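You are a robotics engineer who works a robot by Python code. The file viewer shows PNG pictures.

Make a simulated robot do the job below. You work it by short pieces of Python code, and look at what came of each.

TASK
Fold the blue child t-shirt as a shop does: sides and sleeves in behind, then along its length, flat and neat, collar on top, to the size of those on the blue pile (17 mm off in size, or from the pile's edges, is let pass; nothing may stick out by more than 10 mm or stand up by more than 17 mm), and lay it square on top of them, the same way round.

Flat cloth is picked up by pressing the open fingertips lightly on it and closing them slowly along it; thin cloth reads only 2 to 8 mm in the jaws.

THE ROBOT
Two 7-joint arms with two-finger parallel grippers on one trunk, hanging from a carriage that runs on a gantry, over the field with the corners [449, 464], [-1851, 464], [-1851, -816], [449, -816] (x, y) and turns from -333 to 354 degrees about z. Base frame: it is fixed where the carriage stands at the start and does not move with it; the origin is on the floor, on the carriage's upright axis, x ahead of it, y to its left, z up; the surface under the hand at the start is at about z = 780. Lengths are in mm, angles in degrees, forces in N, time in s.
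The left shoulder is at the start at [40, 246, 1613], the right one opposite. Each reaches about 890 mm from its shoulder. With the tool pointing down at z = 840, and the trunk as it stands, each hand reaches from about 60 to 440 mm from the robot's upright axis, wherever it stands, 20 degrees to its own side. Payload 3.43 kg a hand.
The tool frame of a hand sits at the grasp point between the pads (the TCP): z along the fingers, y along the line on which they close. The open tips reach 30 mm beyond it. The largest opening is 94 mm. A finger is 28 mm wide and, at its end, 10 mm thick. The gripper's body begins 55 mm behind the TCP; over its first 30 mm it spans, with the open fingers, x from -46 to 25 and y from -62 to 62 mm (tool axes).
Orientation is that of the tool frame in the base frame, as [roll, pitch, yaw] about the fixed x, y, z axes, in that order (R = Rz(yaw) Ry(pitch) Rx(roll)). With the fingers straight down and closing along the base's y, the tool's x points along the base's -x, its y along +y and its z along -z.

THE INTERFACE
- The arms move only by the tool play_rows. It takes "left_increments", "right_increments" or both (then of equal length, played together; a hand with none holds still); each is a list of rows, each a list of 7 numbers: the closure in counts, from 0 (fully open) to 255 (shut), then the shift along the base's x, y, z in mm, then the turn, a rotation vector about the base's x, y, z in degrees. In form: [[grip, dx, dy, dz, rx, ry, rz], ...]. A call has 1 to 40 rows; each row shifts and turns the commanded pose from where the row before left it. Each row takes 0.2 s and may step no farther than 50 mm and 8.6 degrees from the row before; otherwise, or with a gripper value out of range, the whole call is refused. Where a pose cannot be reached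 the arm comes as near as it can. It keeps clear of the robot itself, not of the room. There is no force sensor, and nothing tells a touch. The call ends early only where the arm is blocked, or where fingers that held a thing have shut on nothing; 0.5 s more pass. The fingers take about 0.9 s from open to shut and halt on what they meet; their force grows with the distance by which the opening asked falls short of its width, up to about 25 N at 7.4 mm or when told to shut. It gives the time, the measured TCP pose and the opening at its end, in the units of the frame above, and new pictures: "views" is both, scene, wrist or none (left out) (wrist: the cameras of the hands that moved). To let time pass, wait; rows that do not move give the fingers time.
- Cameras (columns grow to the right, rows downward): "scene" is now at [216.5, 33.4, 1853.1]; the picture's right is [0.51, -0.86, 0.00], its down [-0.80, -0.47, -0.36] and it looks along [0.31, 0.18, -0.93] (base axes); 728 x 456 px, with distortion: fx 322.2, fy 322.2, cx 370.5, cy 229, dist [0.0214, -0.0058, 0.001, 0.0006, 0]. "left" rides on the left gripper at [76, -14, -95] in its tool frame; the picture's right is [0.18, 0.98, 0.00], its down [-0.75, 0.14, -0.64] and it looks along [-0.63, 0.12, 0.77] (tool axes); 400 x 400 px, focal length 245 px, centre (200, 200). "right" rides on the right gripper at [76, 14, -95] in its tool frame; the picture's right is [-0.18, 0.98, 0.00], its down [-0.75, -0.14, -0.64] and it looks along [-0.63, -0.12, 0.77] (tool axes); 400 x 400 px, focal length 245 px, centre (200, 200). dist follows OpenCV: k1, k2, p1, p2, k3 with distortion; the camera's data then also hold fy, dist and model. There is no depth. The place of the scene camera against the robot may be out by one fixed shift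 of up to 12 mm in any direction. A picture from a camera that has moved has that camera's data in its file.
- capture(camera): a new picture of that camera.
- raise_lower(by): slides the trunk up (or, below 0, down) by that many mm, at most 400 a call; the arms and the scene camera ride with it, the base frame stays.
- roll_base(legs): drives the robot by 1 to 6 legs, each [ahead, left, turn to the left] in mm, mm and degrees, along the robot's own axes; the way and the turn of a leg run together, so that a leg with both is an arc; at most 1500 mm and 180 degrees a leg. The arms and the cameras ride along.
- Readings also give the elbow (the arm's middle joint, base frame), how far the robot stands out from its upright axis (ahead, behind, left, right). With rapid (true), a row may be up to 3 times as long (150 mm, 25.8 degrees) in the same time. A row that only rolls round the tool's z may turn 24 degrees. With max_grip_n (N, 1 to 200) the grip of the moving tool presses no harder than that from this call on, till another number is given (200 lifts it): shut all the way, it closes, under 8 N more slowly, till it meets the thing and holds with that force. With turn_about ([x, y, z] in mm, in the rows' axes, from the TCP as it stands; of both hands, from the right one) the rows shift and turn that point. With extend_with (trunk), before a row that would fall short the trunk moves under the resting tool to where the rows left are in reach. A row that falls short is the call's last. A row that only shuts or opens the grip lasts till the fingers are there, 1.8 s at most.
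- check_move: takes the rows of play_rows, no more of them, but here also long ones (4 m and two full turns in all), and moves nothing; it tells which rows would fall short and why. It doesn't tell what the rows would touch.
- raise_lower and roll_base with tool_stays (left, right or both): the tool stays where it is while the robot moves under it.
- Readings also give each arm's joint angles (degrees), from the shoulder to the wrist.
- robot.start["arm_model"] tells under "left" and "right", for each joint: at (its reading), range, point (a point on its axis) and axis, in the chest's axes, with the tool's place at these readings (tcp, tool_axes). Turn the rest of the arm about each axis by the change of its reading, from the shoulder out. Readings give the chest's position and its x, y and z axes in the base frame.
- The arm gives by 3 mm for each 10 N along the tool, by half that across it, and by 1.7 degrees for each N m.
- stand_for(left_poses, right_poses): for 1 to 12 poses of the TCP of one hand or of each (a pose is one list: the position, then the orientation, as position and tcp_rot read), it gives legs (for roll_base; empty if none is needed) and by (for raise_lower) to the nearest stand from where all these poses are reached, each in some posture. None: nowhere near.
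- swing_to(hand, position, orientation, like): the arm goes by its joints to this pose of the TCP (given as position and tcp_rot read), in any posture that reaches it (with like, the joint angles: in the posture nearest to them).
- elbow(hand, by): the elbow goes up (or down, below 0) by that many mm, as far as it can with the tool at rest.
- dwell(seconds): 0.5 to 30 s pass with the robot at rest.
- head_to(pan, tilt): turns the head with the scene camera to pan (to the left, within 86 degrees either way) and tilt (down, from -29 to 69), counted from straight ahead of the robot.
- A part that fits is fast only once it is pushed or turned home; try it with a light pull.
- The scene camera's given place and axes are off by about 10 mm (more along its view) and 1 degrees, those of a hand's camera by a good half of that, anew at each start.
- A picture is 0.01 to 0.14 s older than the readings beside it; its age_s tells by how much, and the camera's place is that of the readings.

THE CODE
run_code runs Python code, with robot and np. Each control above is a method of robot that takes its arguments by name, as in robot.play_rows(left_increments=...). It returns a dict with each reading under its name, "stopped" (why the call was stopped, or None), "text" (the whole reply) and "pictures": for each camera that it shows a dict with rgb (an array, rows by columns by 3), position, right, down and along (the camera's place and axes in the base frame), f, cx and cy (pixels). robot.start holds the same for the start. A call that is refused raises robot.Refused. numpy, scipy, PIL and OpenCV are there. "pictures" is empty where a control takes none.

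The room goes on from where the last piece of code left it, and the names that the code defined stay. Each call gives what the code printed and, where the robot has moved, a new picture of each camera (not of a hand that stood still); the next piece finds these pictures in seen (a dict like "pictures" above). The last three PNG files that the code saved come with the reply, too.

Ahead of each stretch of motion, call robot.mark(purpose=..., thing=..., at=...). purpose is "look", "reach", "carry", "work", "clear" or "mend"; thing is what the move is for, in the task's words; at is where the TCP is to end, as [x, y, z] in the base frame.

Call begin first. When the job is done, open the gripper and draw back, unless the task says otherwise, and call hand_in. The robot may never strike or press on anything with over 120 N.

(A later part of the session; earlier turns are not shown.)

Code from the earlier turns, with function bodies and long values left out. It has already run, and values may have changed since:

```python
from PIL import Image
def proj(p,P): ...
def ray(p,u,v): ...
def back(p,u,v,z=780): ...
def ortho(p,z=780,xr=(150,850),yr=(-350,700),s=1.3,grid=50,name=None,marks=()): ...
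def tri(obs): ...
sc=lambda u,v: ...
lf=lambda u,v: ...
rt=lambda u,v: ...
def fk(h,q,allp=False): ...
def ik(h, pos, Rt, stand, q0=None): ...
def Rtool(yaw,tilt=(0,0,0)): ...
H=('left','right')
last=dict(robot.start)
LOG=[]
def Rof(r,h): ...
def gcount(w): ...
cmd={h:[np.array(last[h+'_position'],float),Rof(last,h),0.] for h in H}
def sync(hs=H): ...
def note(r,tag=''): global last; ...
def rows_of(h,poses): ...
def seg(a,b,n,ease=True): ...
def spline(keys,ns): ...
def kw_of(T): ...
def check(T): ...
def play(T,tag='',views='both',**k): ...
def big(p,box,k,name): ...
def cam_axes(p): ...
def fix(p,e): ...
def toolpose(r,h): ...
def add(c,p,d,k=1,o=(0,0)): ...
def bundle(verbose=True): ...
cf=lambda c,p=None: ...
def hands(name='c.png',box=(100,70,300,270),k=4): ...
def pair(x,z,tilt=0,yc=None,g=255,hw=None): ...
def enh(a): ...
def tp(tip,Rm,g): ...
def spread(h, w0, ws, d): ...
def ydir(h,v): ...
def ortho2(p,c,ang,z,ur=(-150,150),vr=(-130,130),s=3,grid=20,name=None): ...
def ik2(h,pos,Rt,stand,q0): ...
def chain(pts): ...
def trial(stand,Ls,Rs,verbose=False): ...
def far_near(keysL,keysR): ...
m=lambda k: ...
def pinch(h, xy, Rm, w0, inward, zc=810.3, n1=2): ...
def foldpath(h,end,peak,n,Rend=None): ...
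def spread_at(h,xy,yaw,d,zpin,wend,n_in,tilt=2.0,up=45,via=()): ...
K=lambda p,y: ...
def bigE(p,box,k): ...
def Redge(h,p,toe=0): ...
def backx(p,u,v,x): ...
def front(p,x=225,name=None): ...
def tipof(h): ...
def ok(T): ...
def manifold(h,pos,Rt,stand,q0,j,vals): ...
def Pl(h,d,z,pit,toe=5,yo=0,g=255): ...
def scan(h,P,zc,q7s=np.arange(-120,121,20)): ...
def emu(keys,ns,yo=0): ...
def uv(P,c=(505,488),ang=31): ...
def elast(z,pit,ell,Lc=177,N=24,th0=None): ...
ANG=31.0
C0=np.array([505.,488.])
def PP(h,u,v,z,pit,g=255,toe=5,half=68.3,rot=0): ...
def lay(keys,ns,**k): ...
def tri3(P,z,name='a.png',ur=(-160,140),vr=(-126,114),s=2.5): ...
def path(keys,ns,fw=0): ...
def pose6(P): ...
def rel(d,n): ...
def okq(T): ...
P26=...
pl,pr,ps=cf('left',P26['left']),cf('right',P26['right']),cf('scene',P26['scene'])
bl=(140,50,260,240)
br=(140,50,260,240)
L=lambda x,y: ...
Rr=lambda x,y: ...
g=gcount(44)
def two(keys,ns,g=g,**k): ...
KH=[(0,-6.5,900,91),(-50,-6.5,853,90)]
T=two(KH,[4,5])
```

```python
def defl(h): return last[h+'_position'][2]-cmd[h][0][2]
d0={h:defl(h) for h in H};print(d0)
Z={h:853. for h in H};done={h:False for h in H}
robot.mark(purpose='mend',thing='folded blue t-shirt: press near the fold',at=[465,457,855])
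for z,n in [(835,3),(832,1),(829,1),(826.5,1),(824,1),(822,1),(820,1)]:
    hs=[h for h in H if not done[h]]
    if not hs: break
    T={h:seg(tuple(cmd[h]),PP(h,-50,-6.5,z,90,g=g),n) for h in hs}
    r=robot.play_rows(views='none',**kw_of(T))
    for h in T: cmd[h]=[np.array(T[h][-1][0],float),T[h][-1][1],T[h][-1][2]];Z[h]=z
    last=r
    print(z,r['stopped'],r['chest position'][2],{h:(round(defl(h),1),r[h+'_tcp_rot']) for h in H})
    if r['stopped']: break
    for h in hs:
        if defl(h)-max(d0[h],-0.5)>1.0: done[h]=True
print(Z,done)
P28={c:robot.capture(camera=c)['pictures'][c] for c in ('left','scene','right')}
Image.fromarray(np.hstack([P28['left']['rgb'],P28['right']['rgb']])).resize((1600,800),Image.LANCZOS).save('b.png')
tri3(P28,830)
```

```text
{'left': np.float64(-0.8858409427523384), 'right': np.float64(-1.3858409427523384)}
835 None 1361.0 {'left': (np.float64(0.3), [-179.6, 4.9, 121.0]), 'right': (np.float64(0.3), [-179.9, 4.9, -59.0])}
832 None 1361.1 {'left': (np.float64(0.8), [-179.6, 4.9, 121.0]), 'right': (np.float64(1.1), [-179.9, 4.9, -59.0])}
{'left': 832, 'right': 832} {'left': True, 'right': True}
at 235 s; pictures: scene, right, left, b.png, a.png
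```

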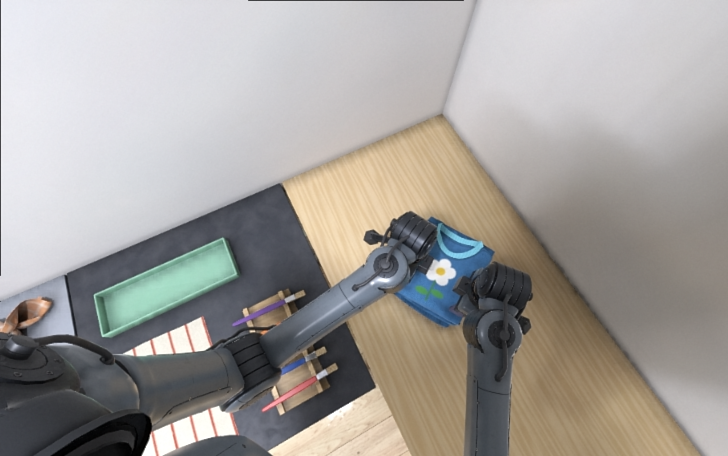

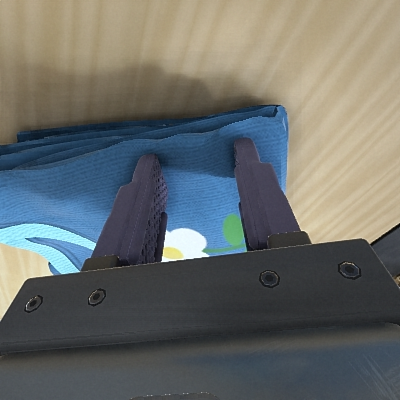

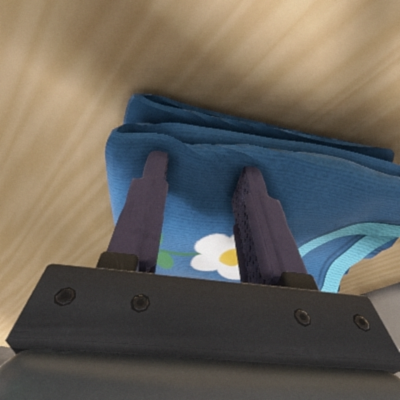

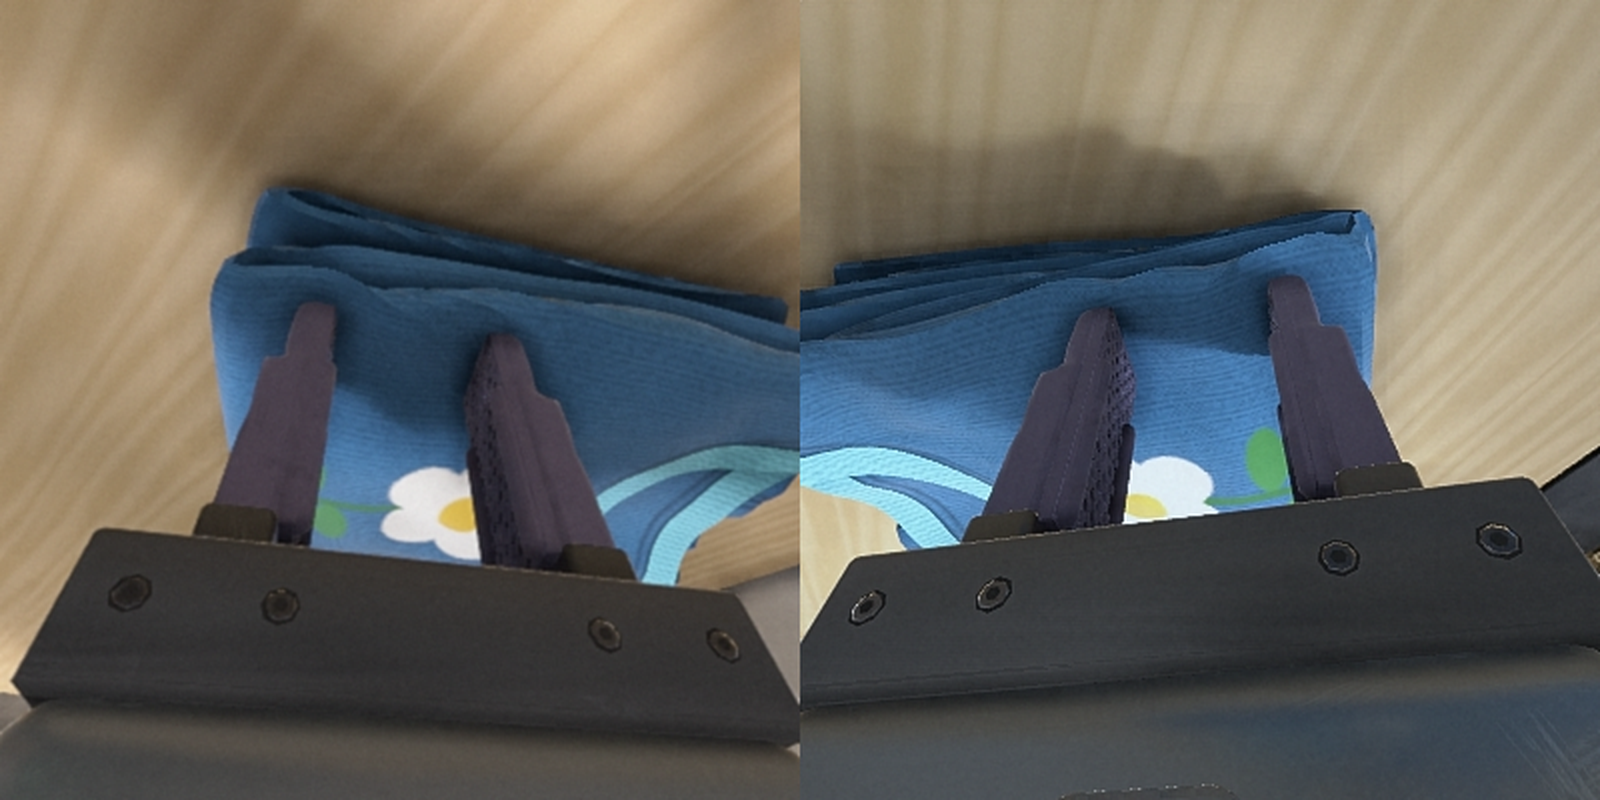

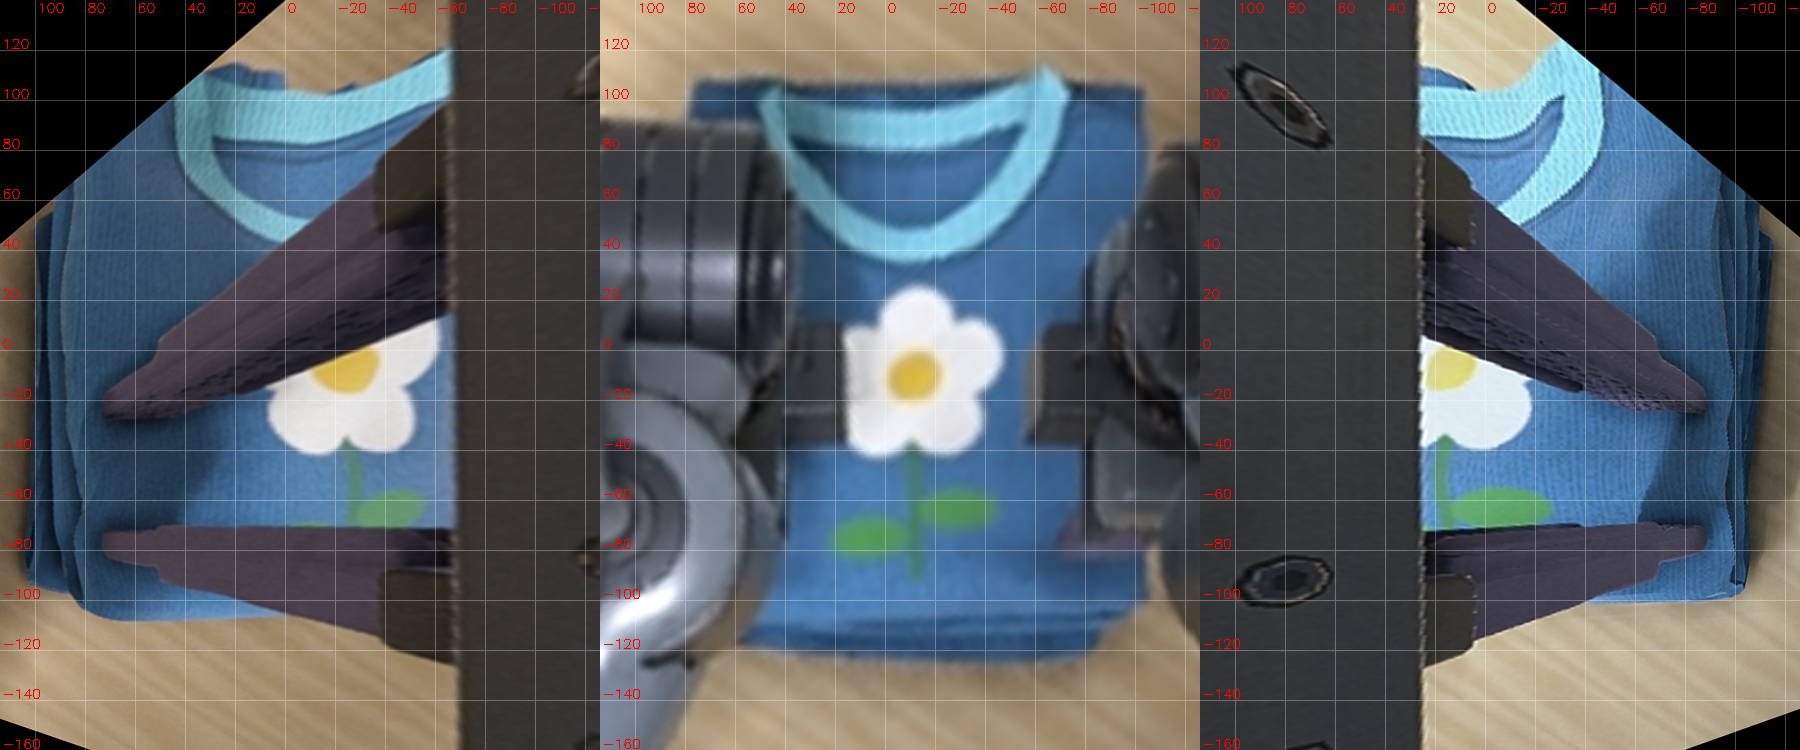

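```python
robot.mark(purpose='mend',thing='folded blue t-shirt: draw it back on the pile',at=[459,453,862])
T={h:seg(tuple(cmd[h]),PP(h,-57,-6.5,832.5,90,g=g),3) for h in H}
if ok(T):
    play(T,'slide1');P29=last['pictures']
    print({h:round(defl(h),1) for h in H},[uv(tipof(h)) for h in H])
    def cmp(Pa,Pb,z=830,name='a.png'):
        Image.fromarray(np.hstack([ortho2(cf('scene',P['scene']),C0,ANG,z,ur=(-140,140),vr=(-126,114),s=3.4) for P in (Pa,Pb)])).save(name)
    cmp(P28,P29)
    tri3(P29,830,name='b.png')
```

```text
every row is in reach
slide1 t 235.9 stopped None base [100.7, 235.7, 31.8] chest [100.0, 238.0, 1360.9]
   left [424.2, 514.5, 863.0] [-179.9, 5.0, 121.0] w 43.5 q [3.1, -3.8, -24.9, 95.0, 18.4, -97.8, -83.7] cmd [423.  513.9 862.4]
   right [498.2, 393.2, 863.2] [-179.7, 4.9, -59.0] w 43.4 q [1.7, -3.9, -21.9, 96.4, 11.3, -97.5, -78.7] cmd [496.  392.3 862.4]
{'left': np.float64(0.6), 'right': np.float64(0.8)} [array([-55.7,  61.7, 833.1]), array([-54.5, -75.2, 833.3])]
at 236 s; pictures: scene, right, left, a.png, b.png
```

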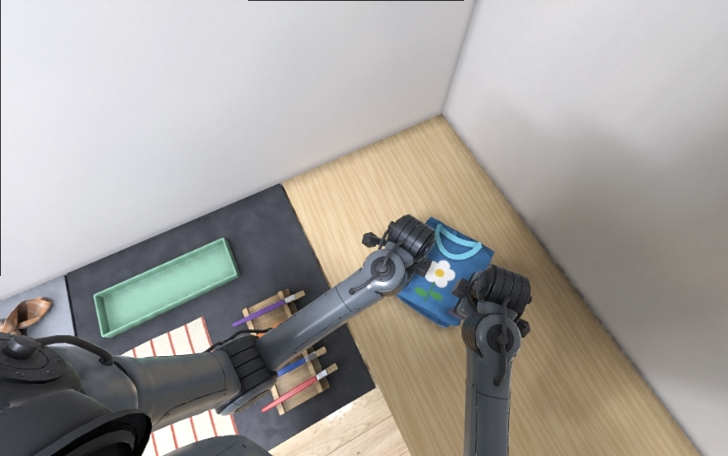

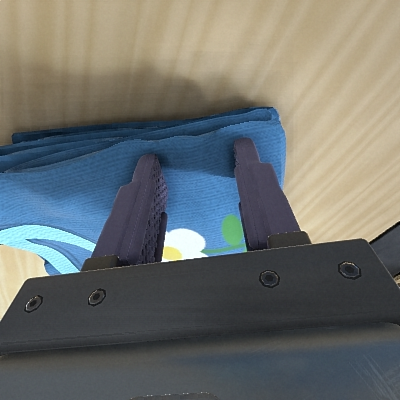

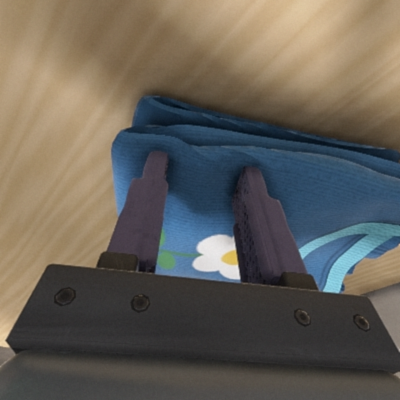

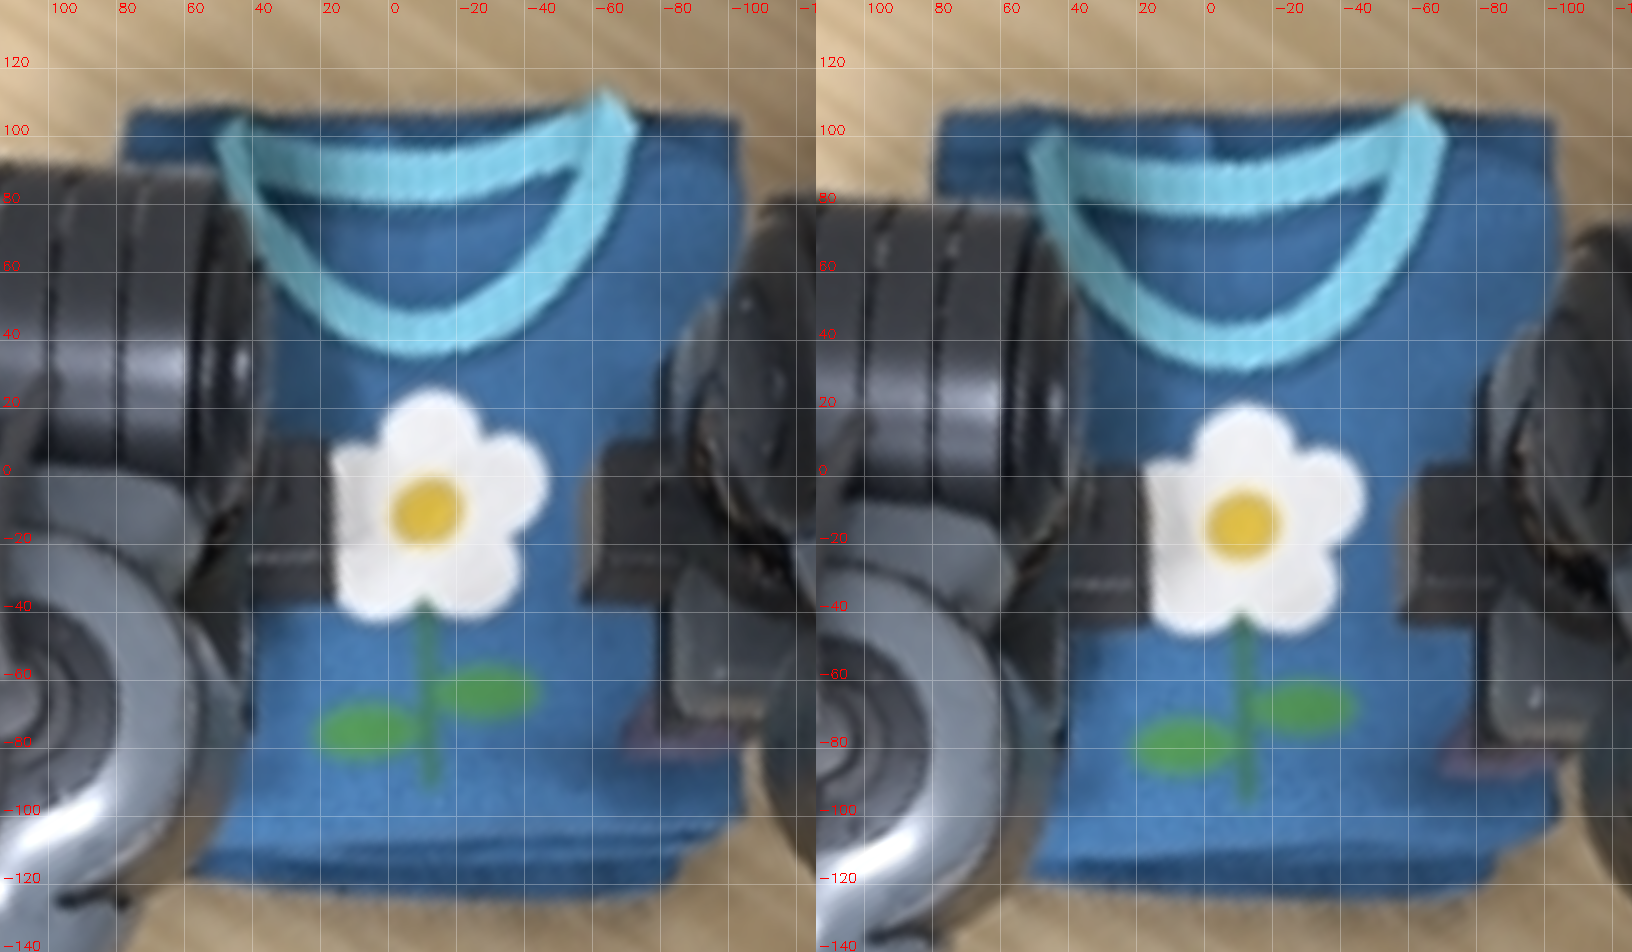

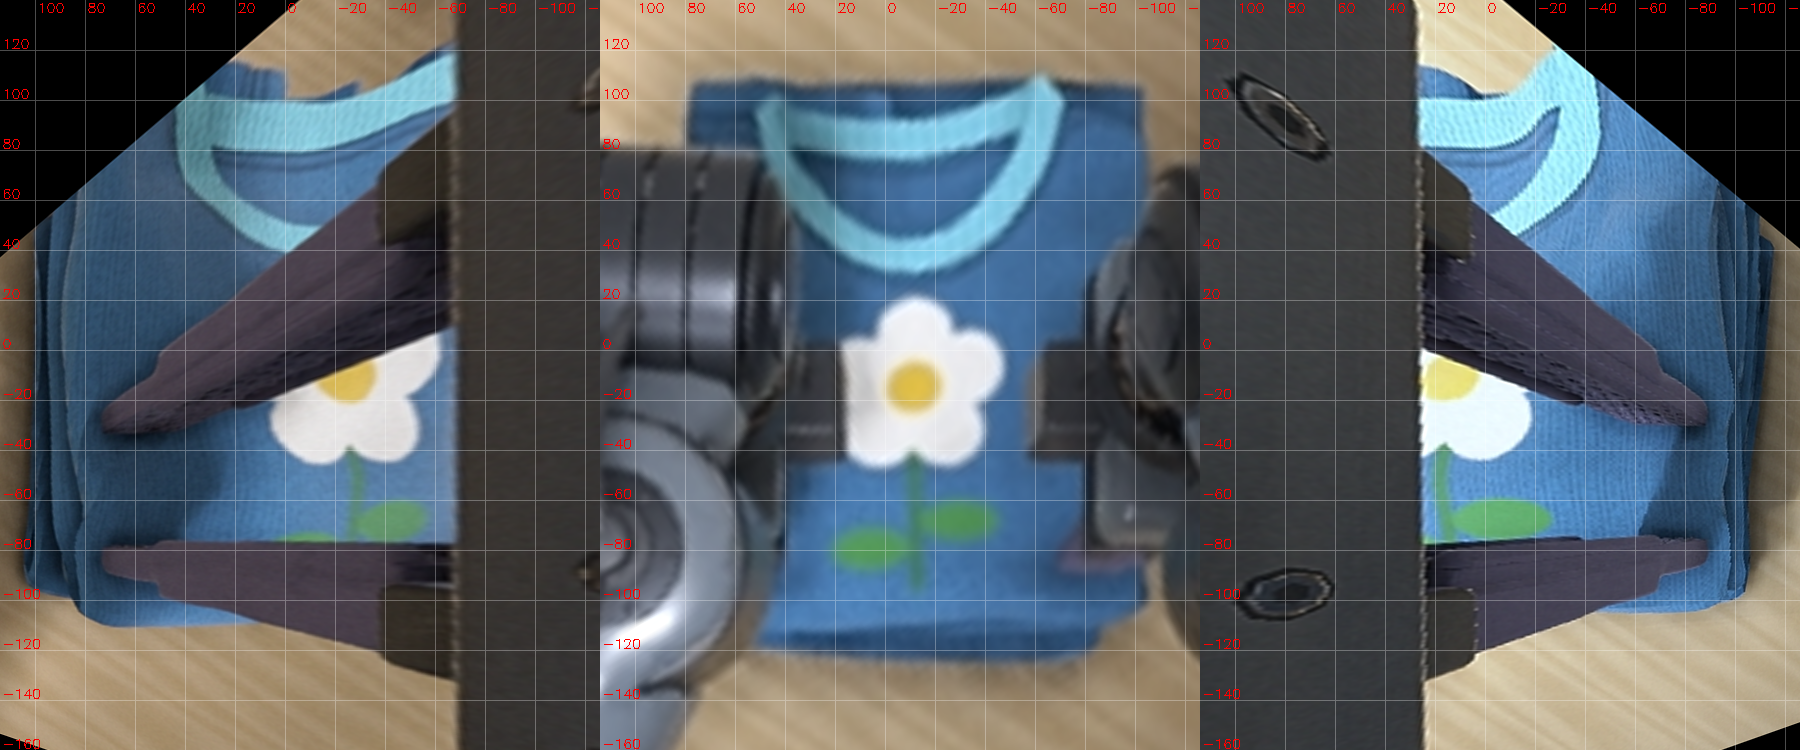

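```python
robot.mark(purpose='mend',thing='folded blue t-shirt: draw the upper half over the hem',at=[538,500,865])
T=two([(-55,-6.5,850,90),(-10,-6.5,866,90),(33,-6.5,855,90),(35,-6.5,846,90)],[2,3,3,2])
if ok(T):
    play(T,'to shoulders');P30=last['pictures']
    print({h:round(defl(h),1) for h in H},[uv(tipof(h)) for h in H])
    tri3(P30,838,name='a.png')
    Image.fromarray(np.hstack([P30['left']['rgb'],P30['right']['rgb']])).resize((1600,800),Image.LANCZOS).save('b.png')
```

```text
every row is in reach
to shoulders t 238.6 stopped None base [100.7, 235.7, 31.8] chest [99.5, 237.6, 1361.0]
   left [501.6, 561.1, 875.6] [-179.7, 5.0, 121.0] w 43.5 q [17.3, -9.2, -17.6, 78.0, 14.7, -96.1, -85.7] cmd [501.8 561.2 875.9]
   right [575.0, 439.5, 875.3] [-179.9, 4.9, -59.0] w 43.5 q [16.1, -8.6, -15.4, 79.8, 8.5, -96.1, -80.8] cmd [574.9 439.7 875.9]
{'left': np.float64(-0.3), 'right': np.float64(-0.6)} [array([ 34.6,  61.8, 845.7]), array([ 35.1, -75.1, 845.4])]
at 239 s; pictures: scene, right, left, a.png, b.png
```

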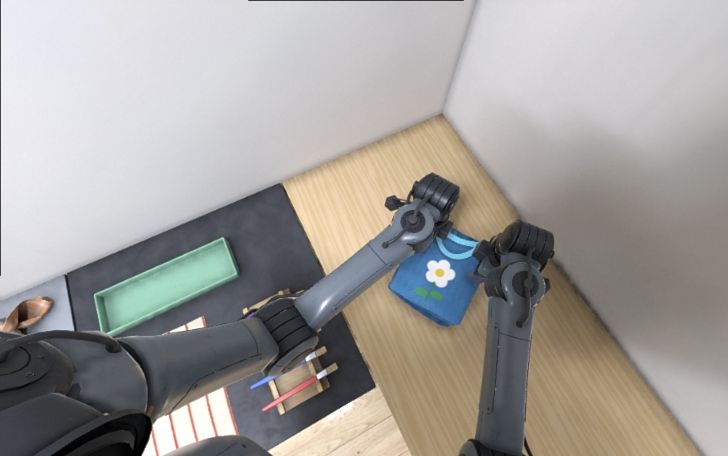

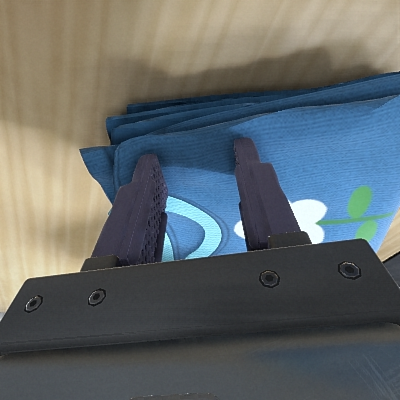

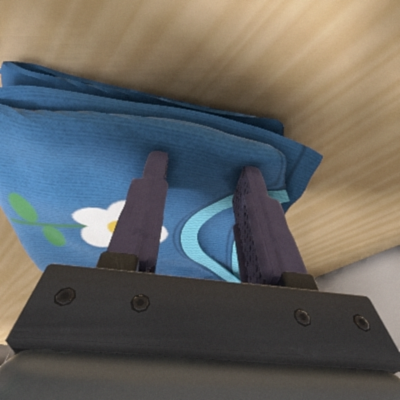

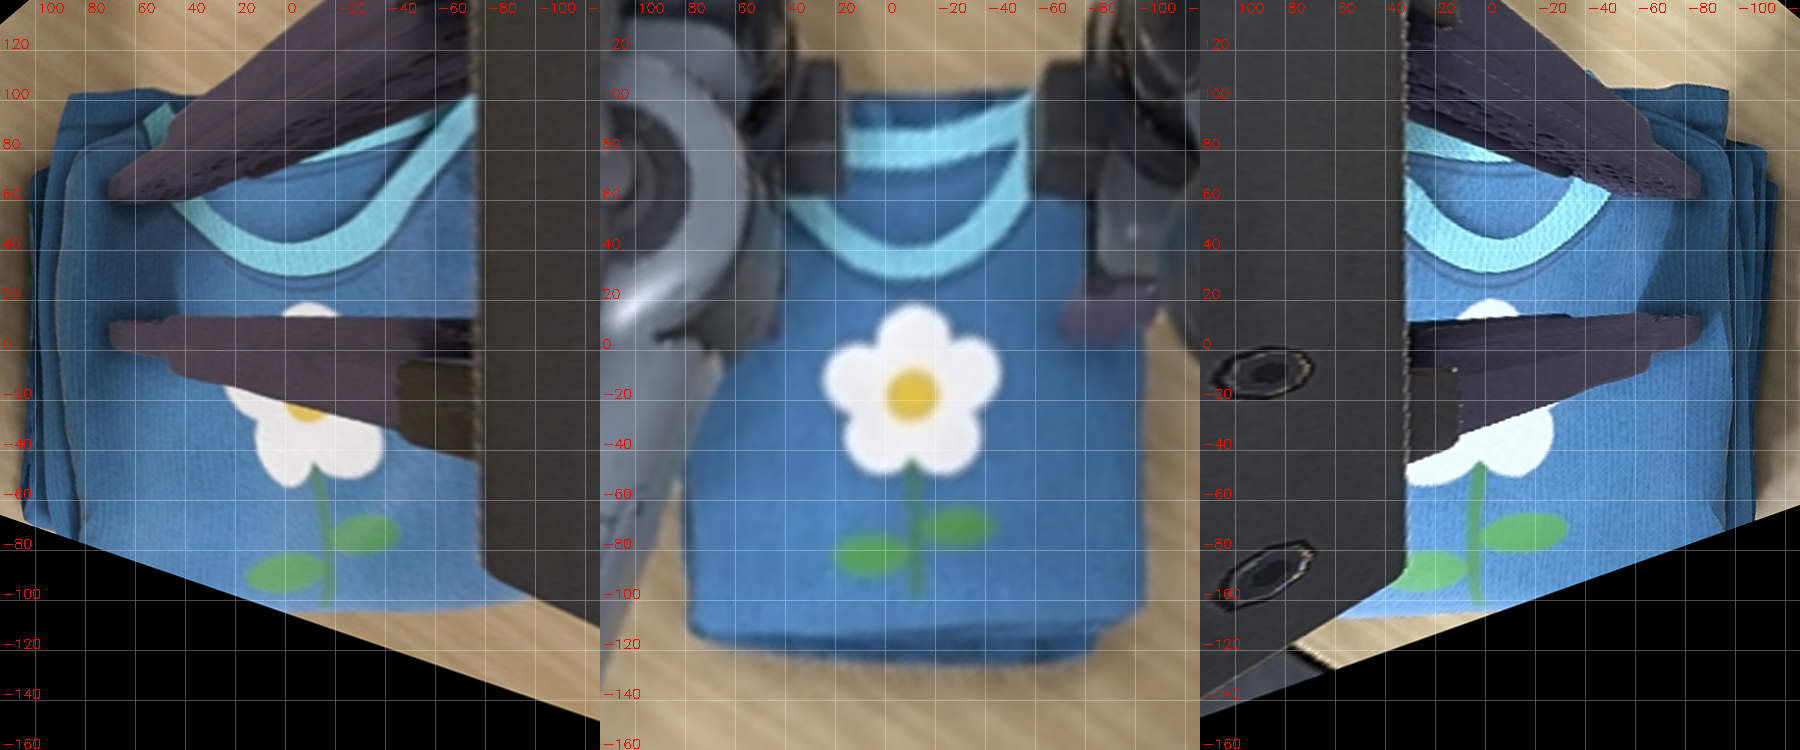

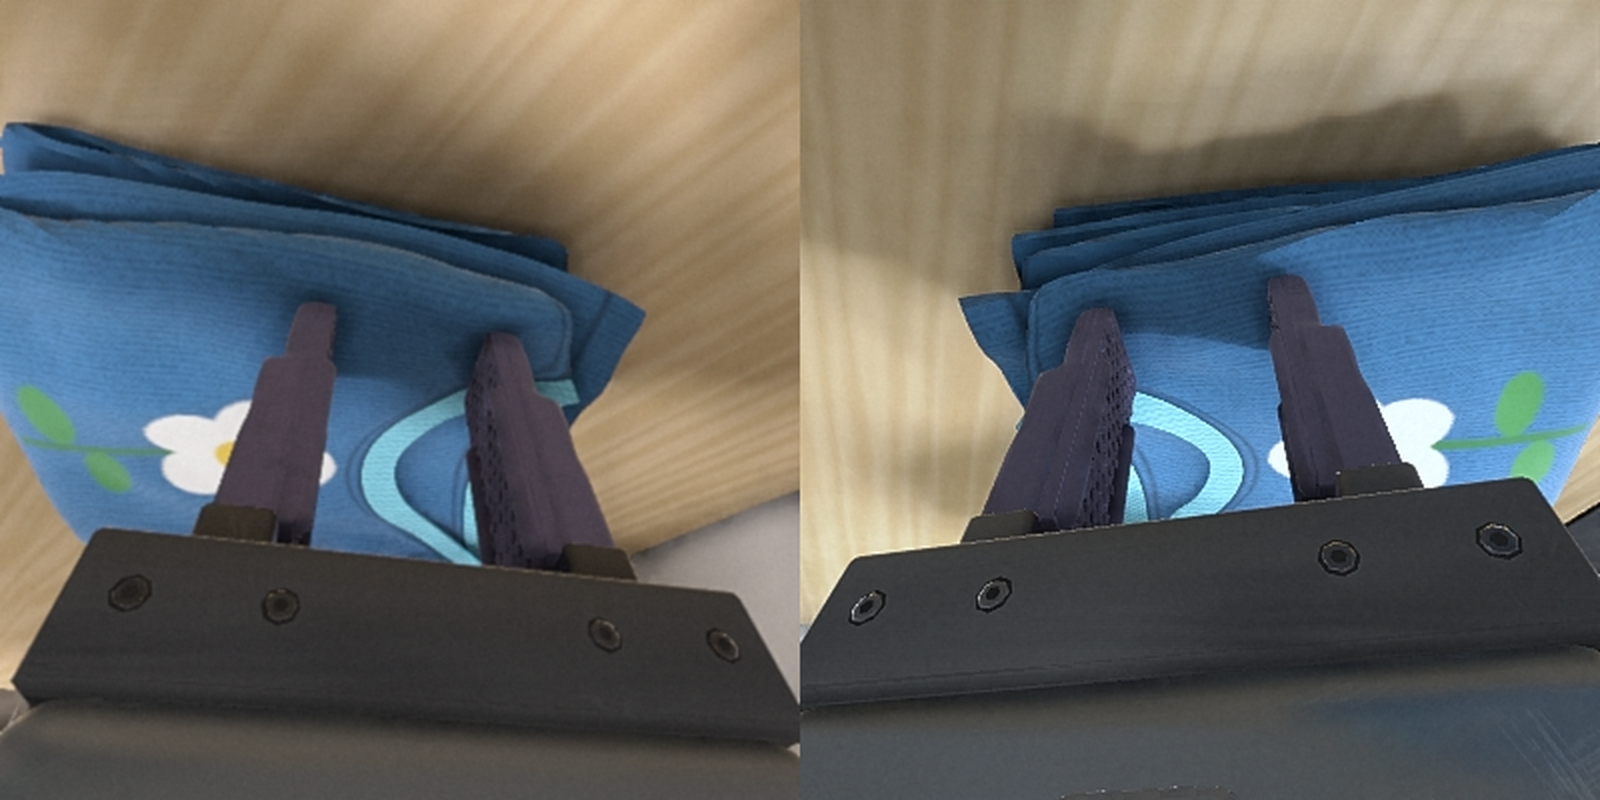

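```python
T={h:seg(tuple(cmd[h]),PP(h,35,-6.5,834.5,90,g=g),3) for h in H}
for h in H: T[h]+=[T[h][-1]]+seg(T[h][-1],PP(h,48,-6.5,834.5,90,g=g),4)
if ok(T):
    play(T,'roll1');P31=last['pictures']
    print({h:round(defl(h),1) for h in H},[uv(tipof(h)) for h in H])
    tri3(P31,833,name='a.png')
    Image.fromarray(np.hstack([P31['left']['rgb'],P31['right']['rgb']])).resize((1600,800),Image.LANCZOS).save('b.png')
```

```text
every row is in reach
roll1 t 240.6 stopped None base [100.7, 235.7, 31.8] chest [99.5, 237.6, 1360.9]
   left [512.2, 568.0, 863.9] [-179.7, 4.9, 121.0] w 43.7 q [19.3, -10.2, -15.9, 73.1, 13.7, -93.4, -85.9] cmd [513.  567.9 864.4]
   right [585.6, 446.5, 864.2] [-179.9, 4.9, -59.0] w 43.5 q [18.2, -9.3, -14.1, 75.0, 7.9, -93.5, -81.0] cmd [586.  446.4 864.4]
{'left': np.float64(-0.5), 'right': np.float64(-0.2)} [array([ 47.2,  62.3, 834. ]), array([ 47.8, -74.5, 834.3])]
at 241 s; pictures: scene, right, left, a.png, b.png
```

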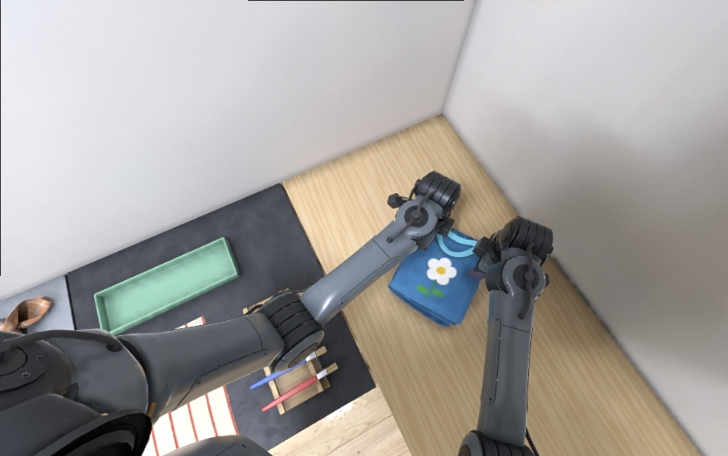

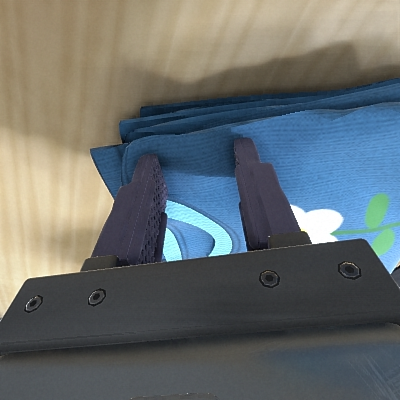

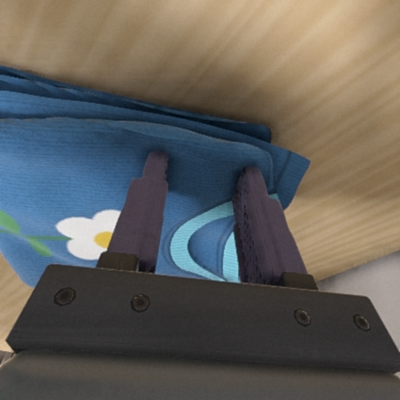

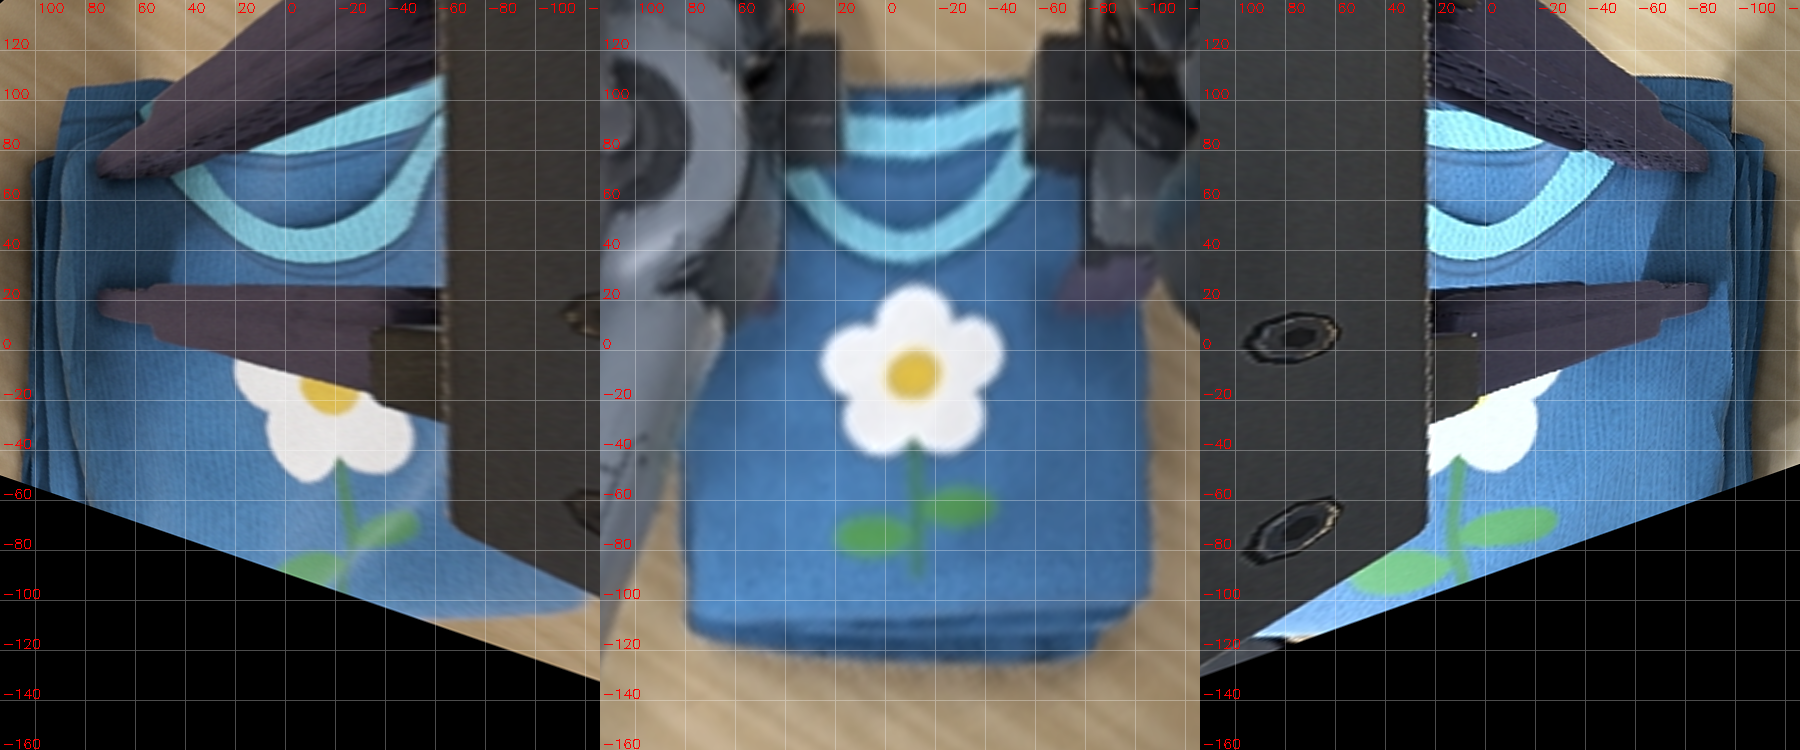

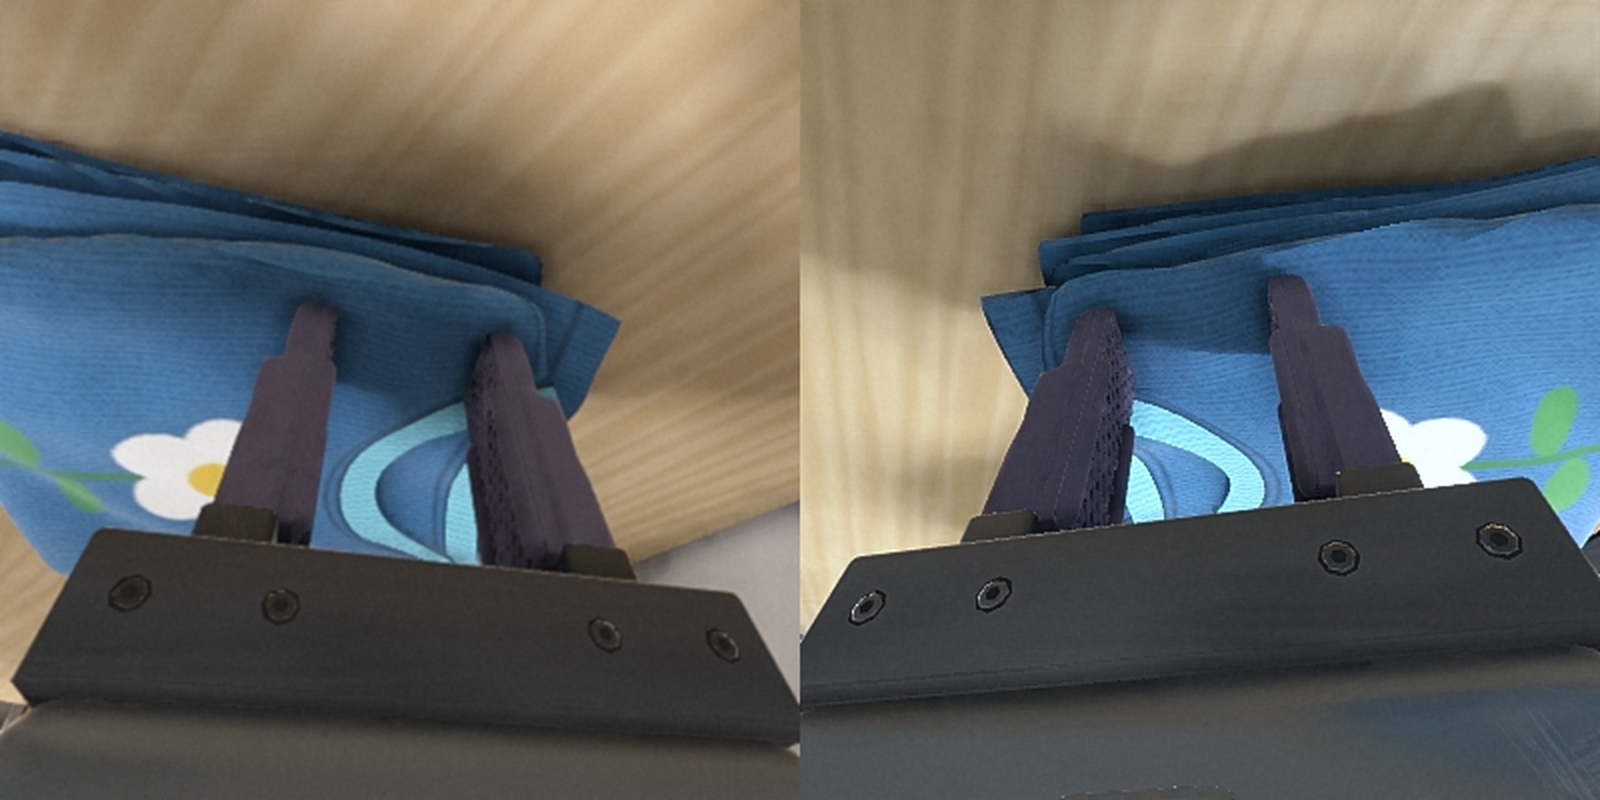

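```python
T={h:seg(tuple(cmd[h]),PP(h,48,-6.5,830.5,90,g=g),2) for h in H}
for h in H: T[h]+=[T[h][-1]]+seg(T[h][-1],PP(h,57,-6.5,830.5,90,g=g),4)
if ok(T):
    play(T,'roll2');P32=last['pictures']
    print({h:round(defl(h),1) for h in H},[uv(tipof(h)) for h in H])
    tri3(P32,833,name='a.png')
    Image.fromarray(np.hstack([P32['left']['rgb'],P32['right']['rgb']])).resize((1600,800),Image.LANCZOS).save('b.png')
```

```text
every row is in reach
roll2 t 242.7 stopped None base [100.7, 235.7, 31.8] chest [99.6, 237.7, 1360.9]
   left [519.9, 572.2, 860.5] [-179.5, 4.9, 121.0] w 43.8 q [20.9, -10.7, -14.9, 70.2, 13.2, -92.3, -86.0] cmd [520.7 572.6 860.4]
   right [593.4, 450.9, 860.9] [179.9, 4.9, -59.0] w 43.7 q [19.9, -9.7, -13.2, 72.2, 7.4, -92.5, -81.1] cmd [593.7 451.  860.4]
{'left': np.float64(0.1), 'right': np.float64(0.5)} [array([ 55.9,  61.9, 830.6]), array([ 56.6, -74.8, 831. ])]
at 243 s; pictures: scene, right, left, a.png, b.png
```

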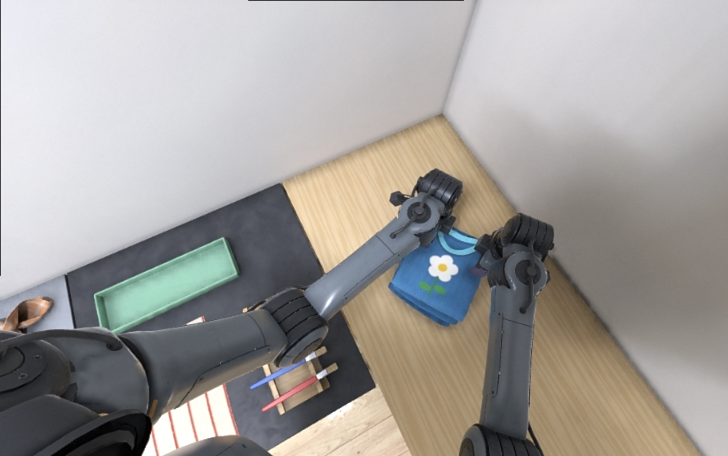

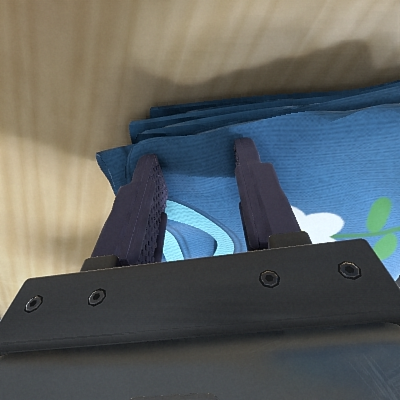

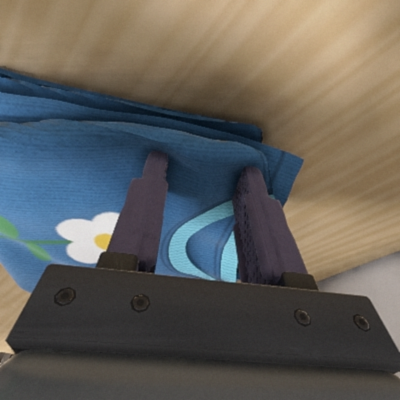

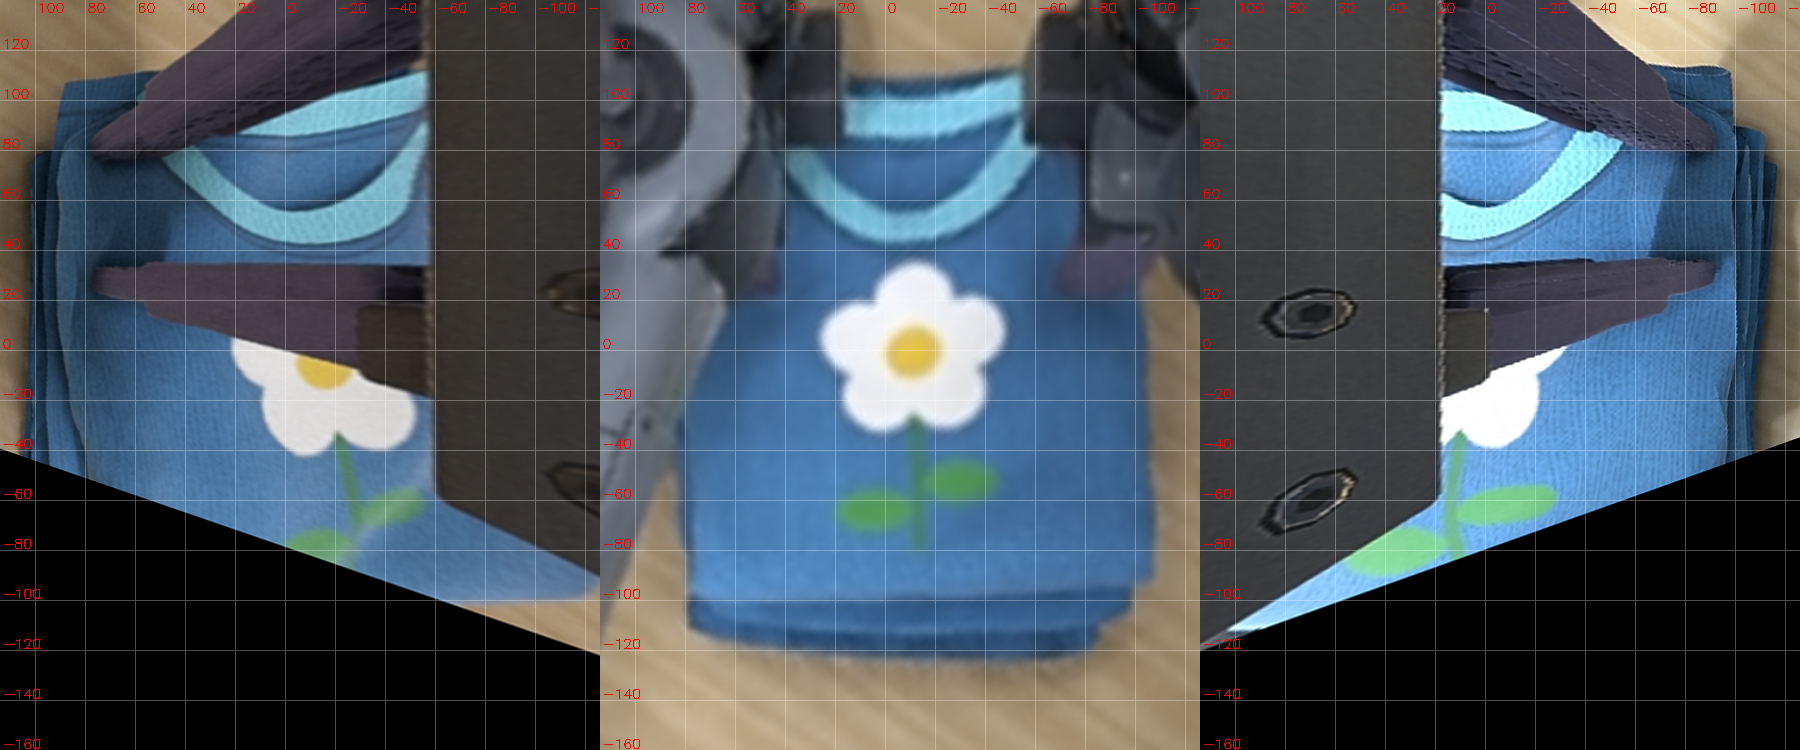

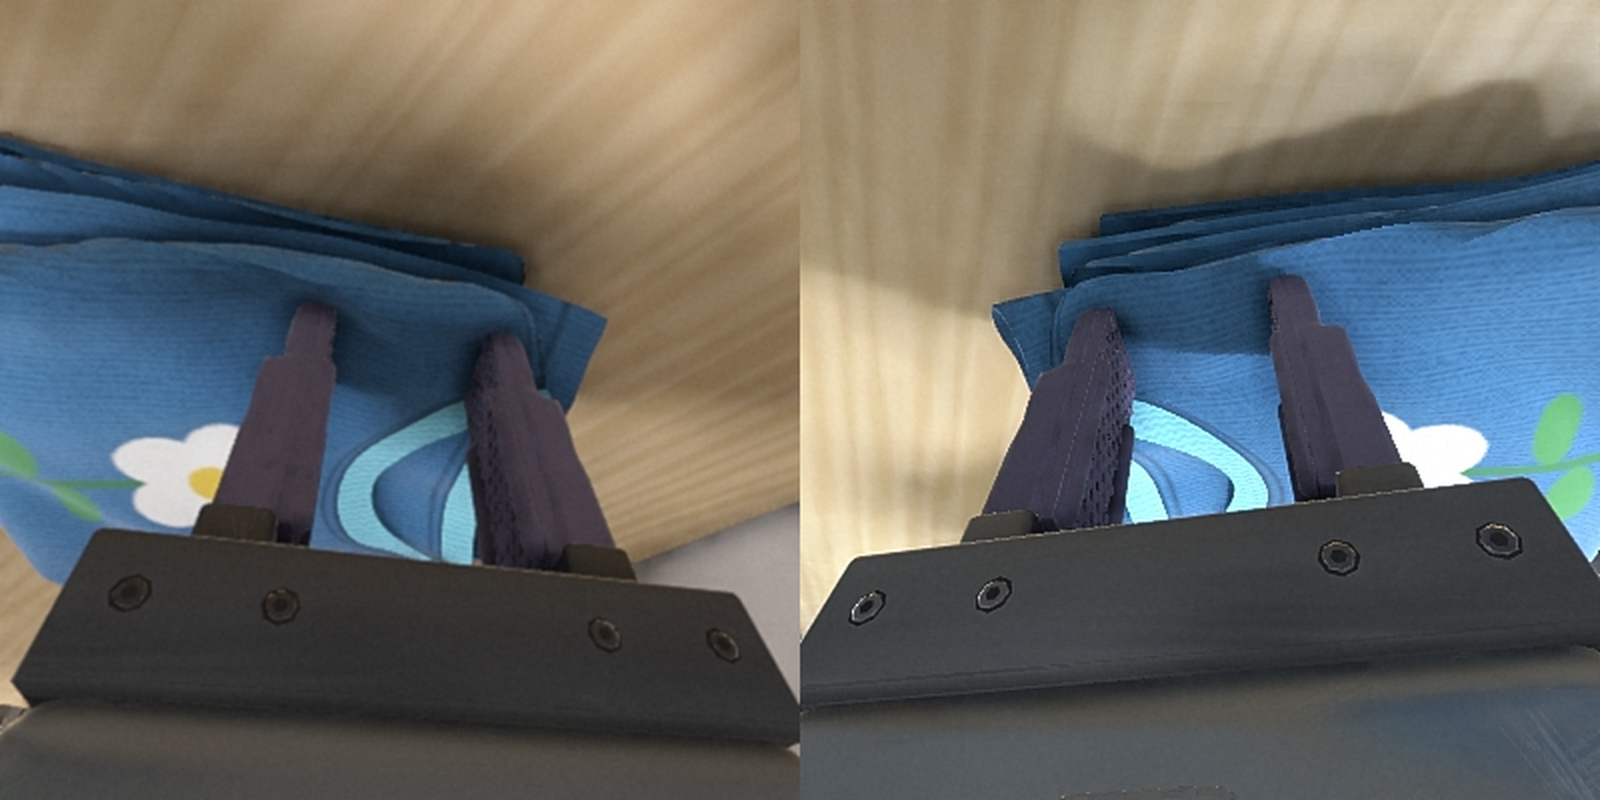

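```python
for l in LOG:
    if l['cam']=='left' and 120<l['t']<172:
        Rt,pos=None,None
        try:
            tpz=toolpose(l['p'],'left');print(l['tag'],l['t'],[np.round(x,1) for x in tpz if np.ndim(x)==1])
        except Exception as e:
            print(l['tag'],l['t'],np.round(l['p']['position'],1),np.round(l['p']['along'],2))
```

```text
smooth left 124.3 [606.1  67.6 959.9] [ 0.63  0.09 -0.77]
hover hem 2 133.8 [679.8 131.7 945.5] [ 0.08 -0.64 -0.77]
stretch hem 135.9 [680.9 147.2 909.1] [ 0.08 -0.64 -0.76]
pinch hem 2 137.7 [667.1 147.7 909.6] [ 0.08 -0.64 -0.77]
fold length 142.8 [343.6 170.9 929.6] [ 0.07 -0.64 -0.77]
fold length 2 145.0 [315.4 172.  929.4] [ 0.08 -0.64 -0.77]
release hem 2 147.2 [348.7 164.2 970.4] [ 0.07 -0.63 -0.77]
pin 2 149.0 [361.1 163.1 915.1] [ 0.06 -0.64 -0.77]
spread 2 152.2 [319.9 164.2 916.3] [ 0.07 -0.63 -0.77]
to edge 154.9 [268.1 165.1 973.2] [ 0.09 -0.63 -0.77]
pre edge 165.9 [ 80.5 179.5 801. ] [ 0.72 -0.7  -0.03]
around edge 171.9 [124.4 182.1 782.6] [ 0.71 -0.7   0.05]
at 243 s; pictures: none, as the robot has not moved
```

```python
gc=255
def keyp(h,u,z,g,half,toe,p=90,v=-7.5): return PP(h,u,v,z,p,g=g,half=half,toe=toe)
T={h:spline([tuple(cmd[h]),keyp(h,57,846,g,68.3,5,v=-6.5),keyp(h,80,872,g+30,72,4),keyp(h,132,866,gc,76,2),keyp(h,135,848,gc,76,2)],[2,3,4,2]) for h in H}
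T2={h:T[h]+spline([T[h][-1],keyp(h,135,822,gc,76,2),keyp(h,100,822,gc,76,2)],[3,4]) for h in H}
print(ok(T2))
if ok(T):
    robot.mark(purpose='mend',thing='folded blue t-shirt: square it on the pile from the hem side',at=[624,551,878])
    play(T,'behind hem');P33=last['pictures']
    print({h:round(defl(h),1) for h in H},[uv(tipof(h)) for h in H])
    tri3(P33,828,name='a.png',ur=(-140,160))
    Image.fromarray(np.hstack([P33['left']['rgb'],P33['right']['rgb']])).resize((1600,800),Image.LANCZOS).save('b.png')
```

```text
every row is in reach
True
every row is in reach
behind hem t 245.5 stopped None base [100.7, 235.7, 31.8] chest [99.4, 237.5, 1361.0]
   left [584.6, 617.2, 877.1] [-179.8, 2.2, 121.0] w 0.0 q [37.9, -12.4, -11.1, 47.1, 9.6, -86.2, -83.9] cmd [584.9 617.1 878. ]
   right [664.2, 484.7, 877.2] [179.9, 2.1, -59.0] w 0.0 q [36.4, -10.7, -10.4, 50.2, 5.0, -87.4, -79.8] cmd [664.3 485.1 878. ]
{'left': np.float64(-0.9), 'right': np.float64(-0.8)} [array([134.7,  68.6, 847.1]), array([134.7, -83.7, 847.2])]
at 246 s; pictures: scene, right, left, a.png, b.png
```

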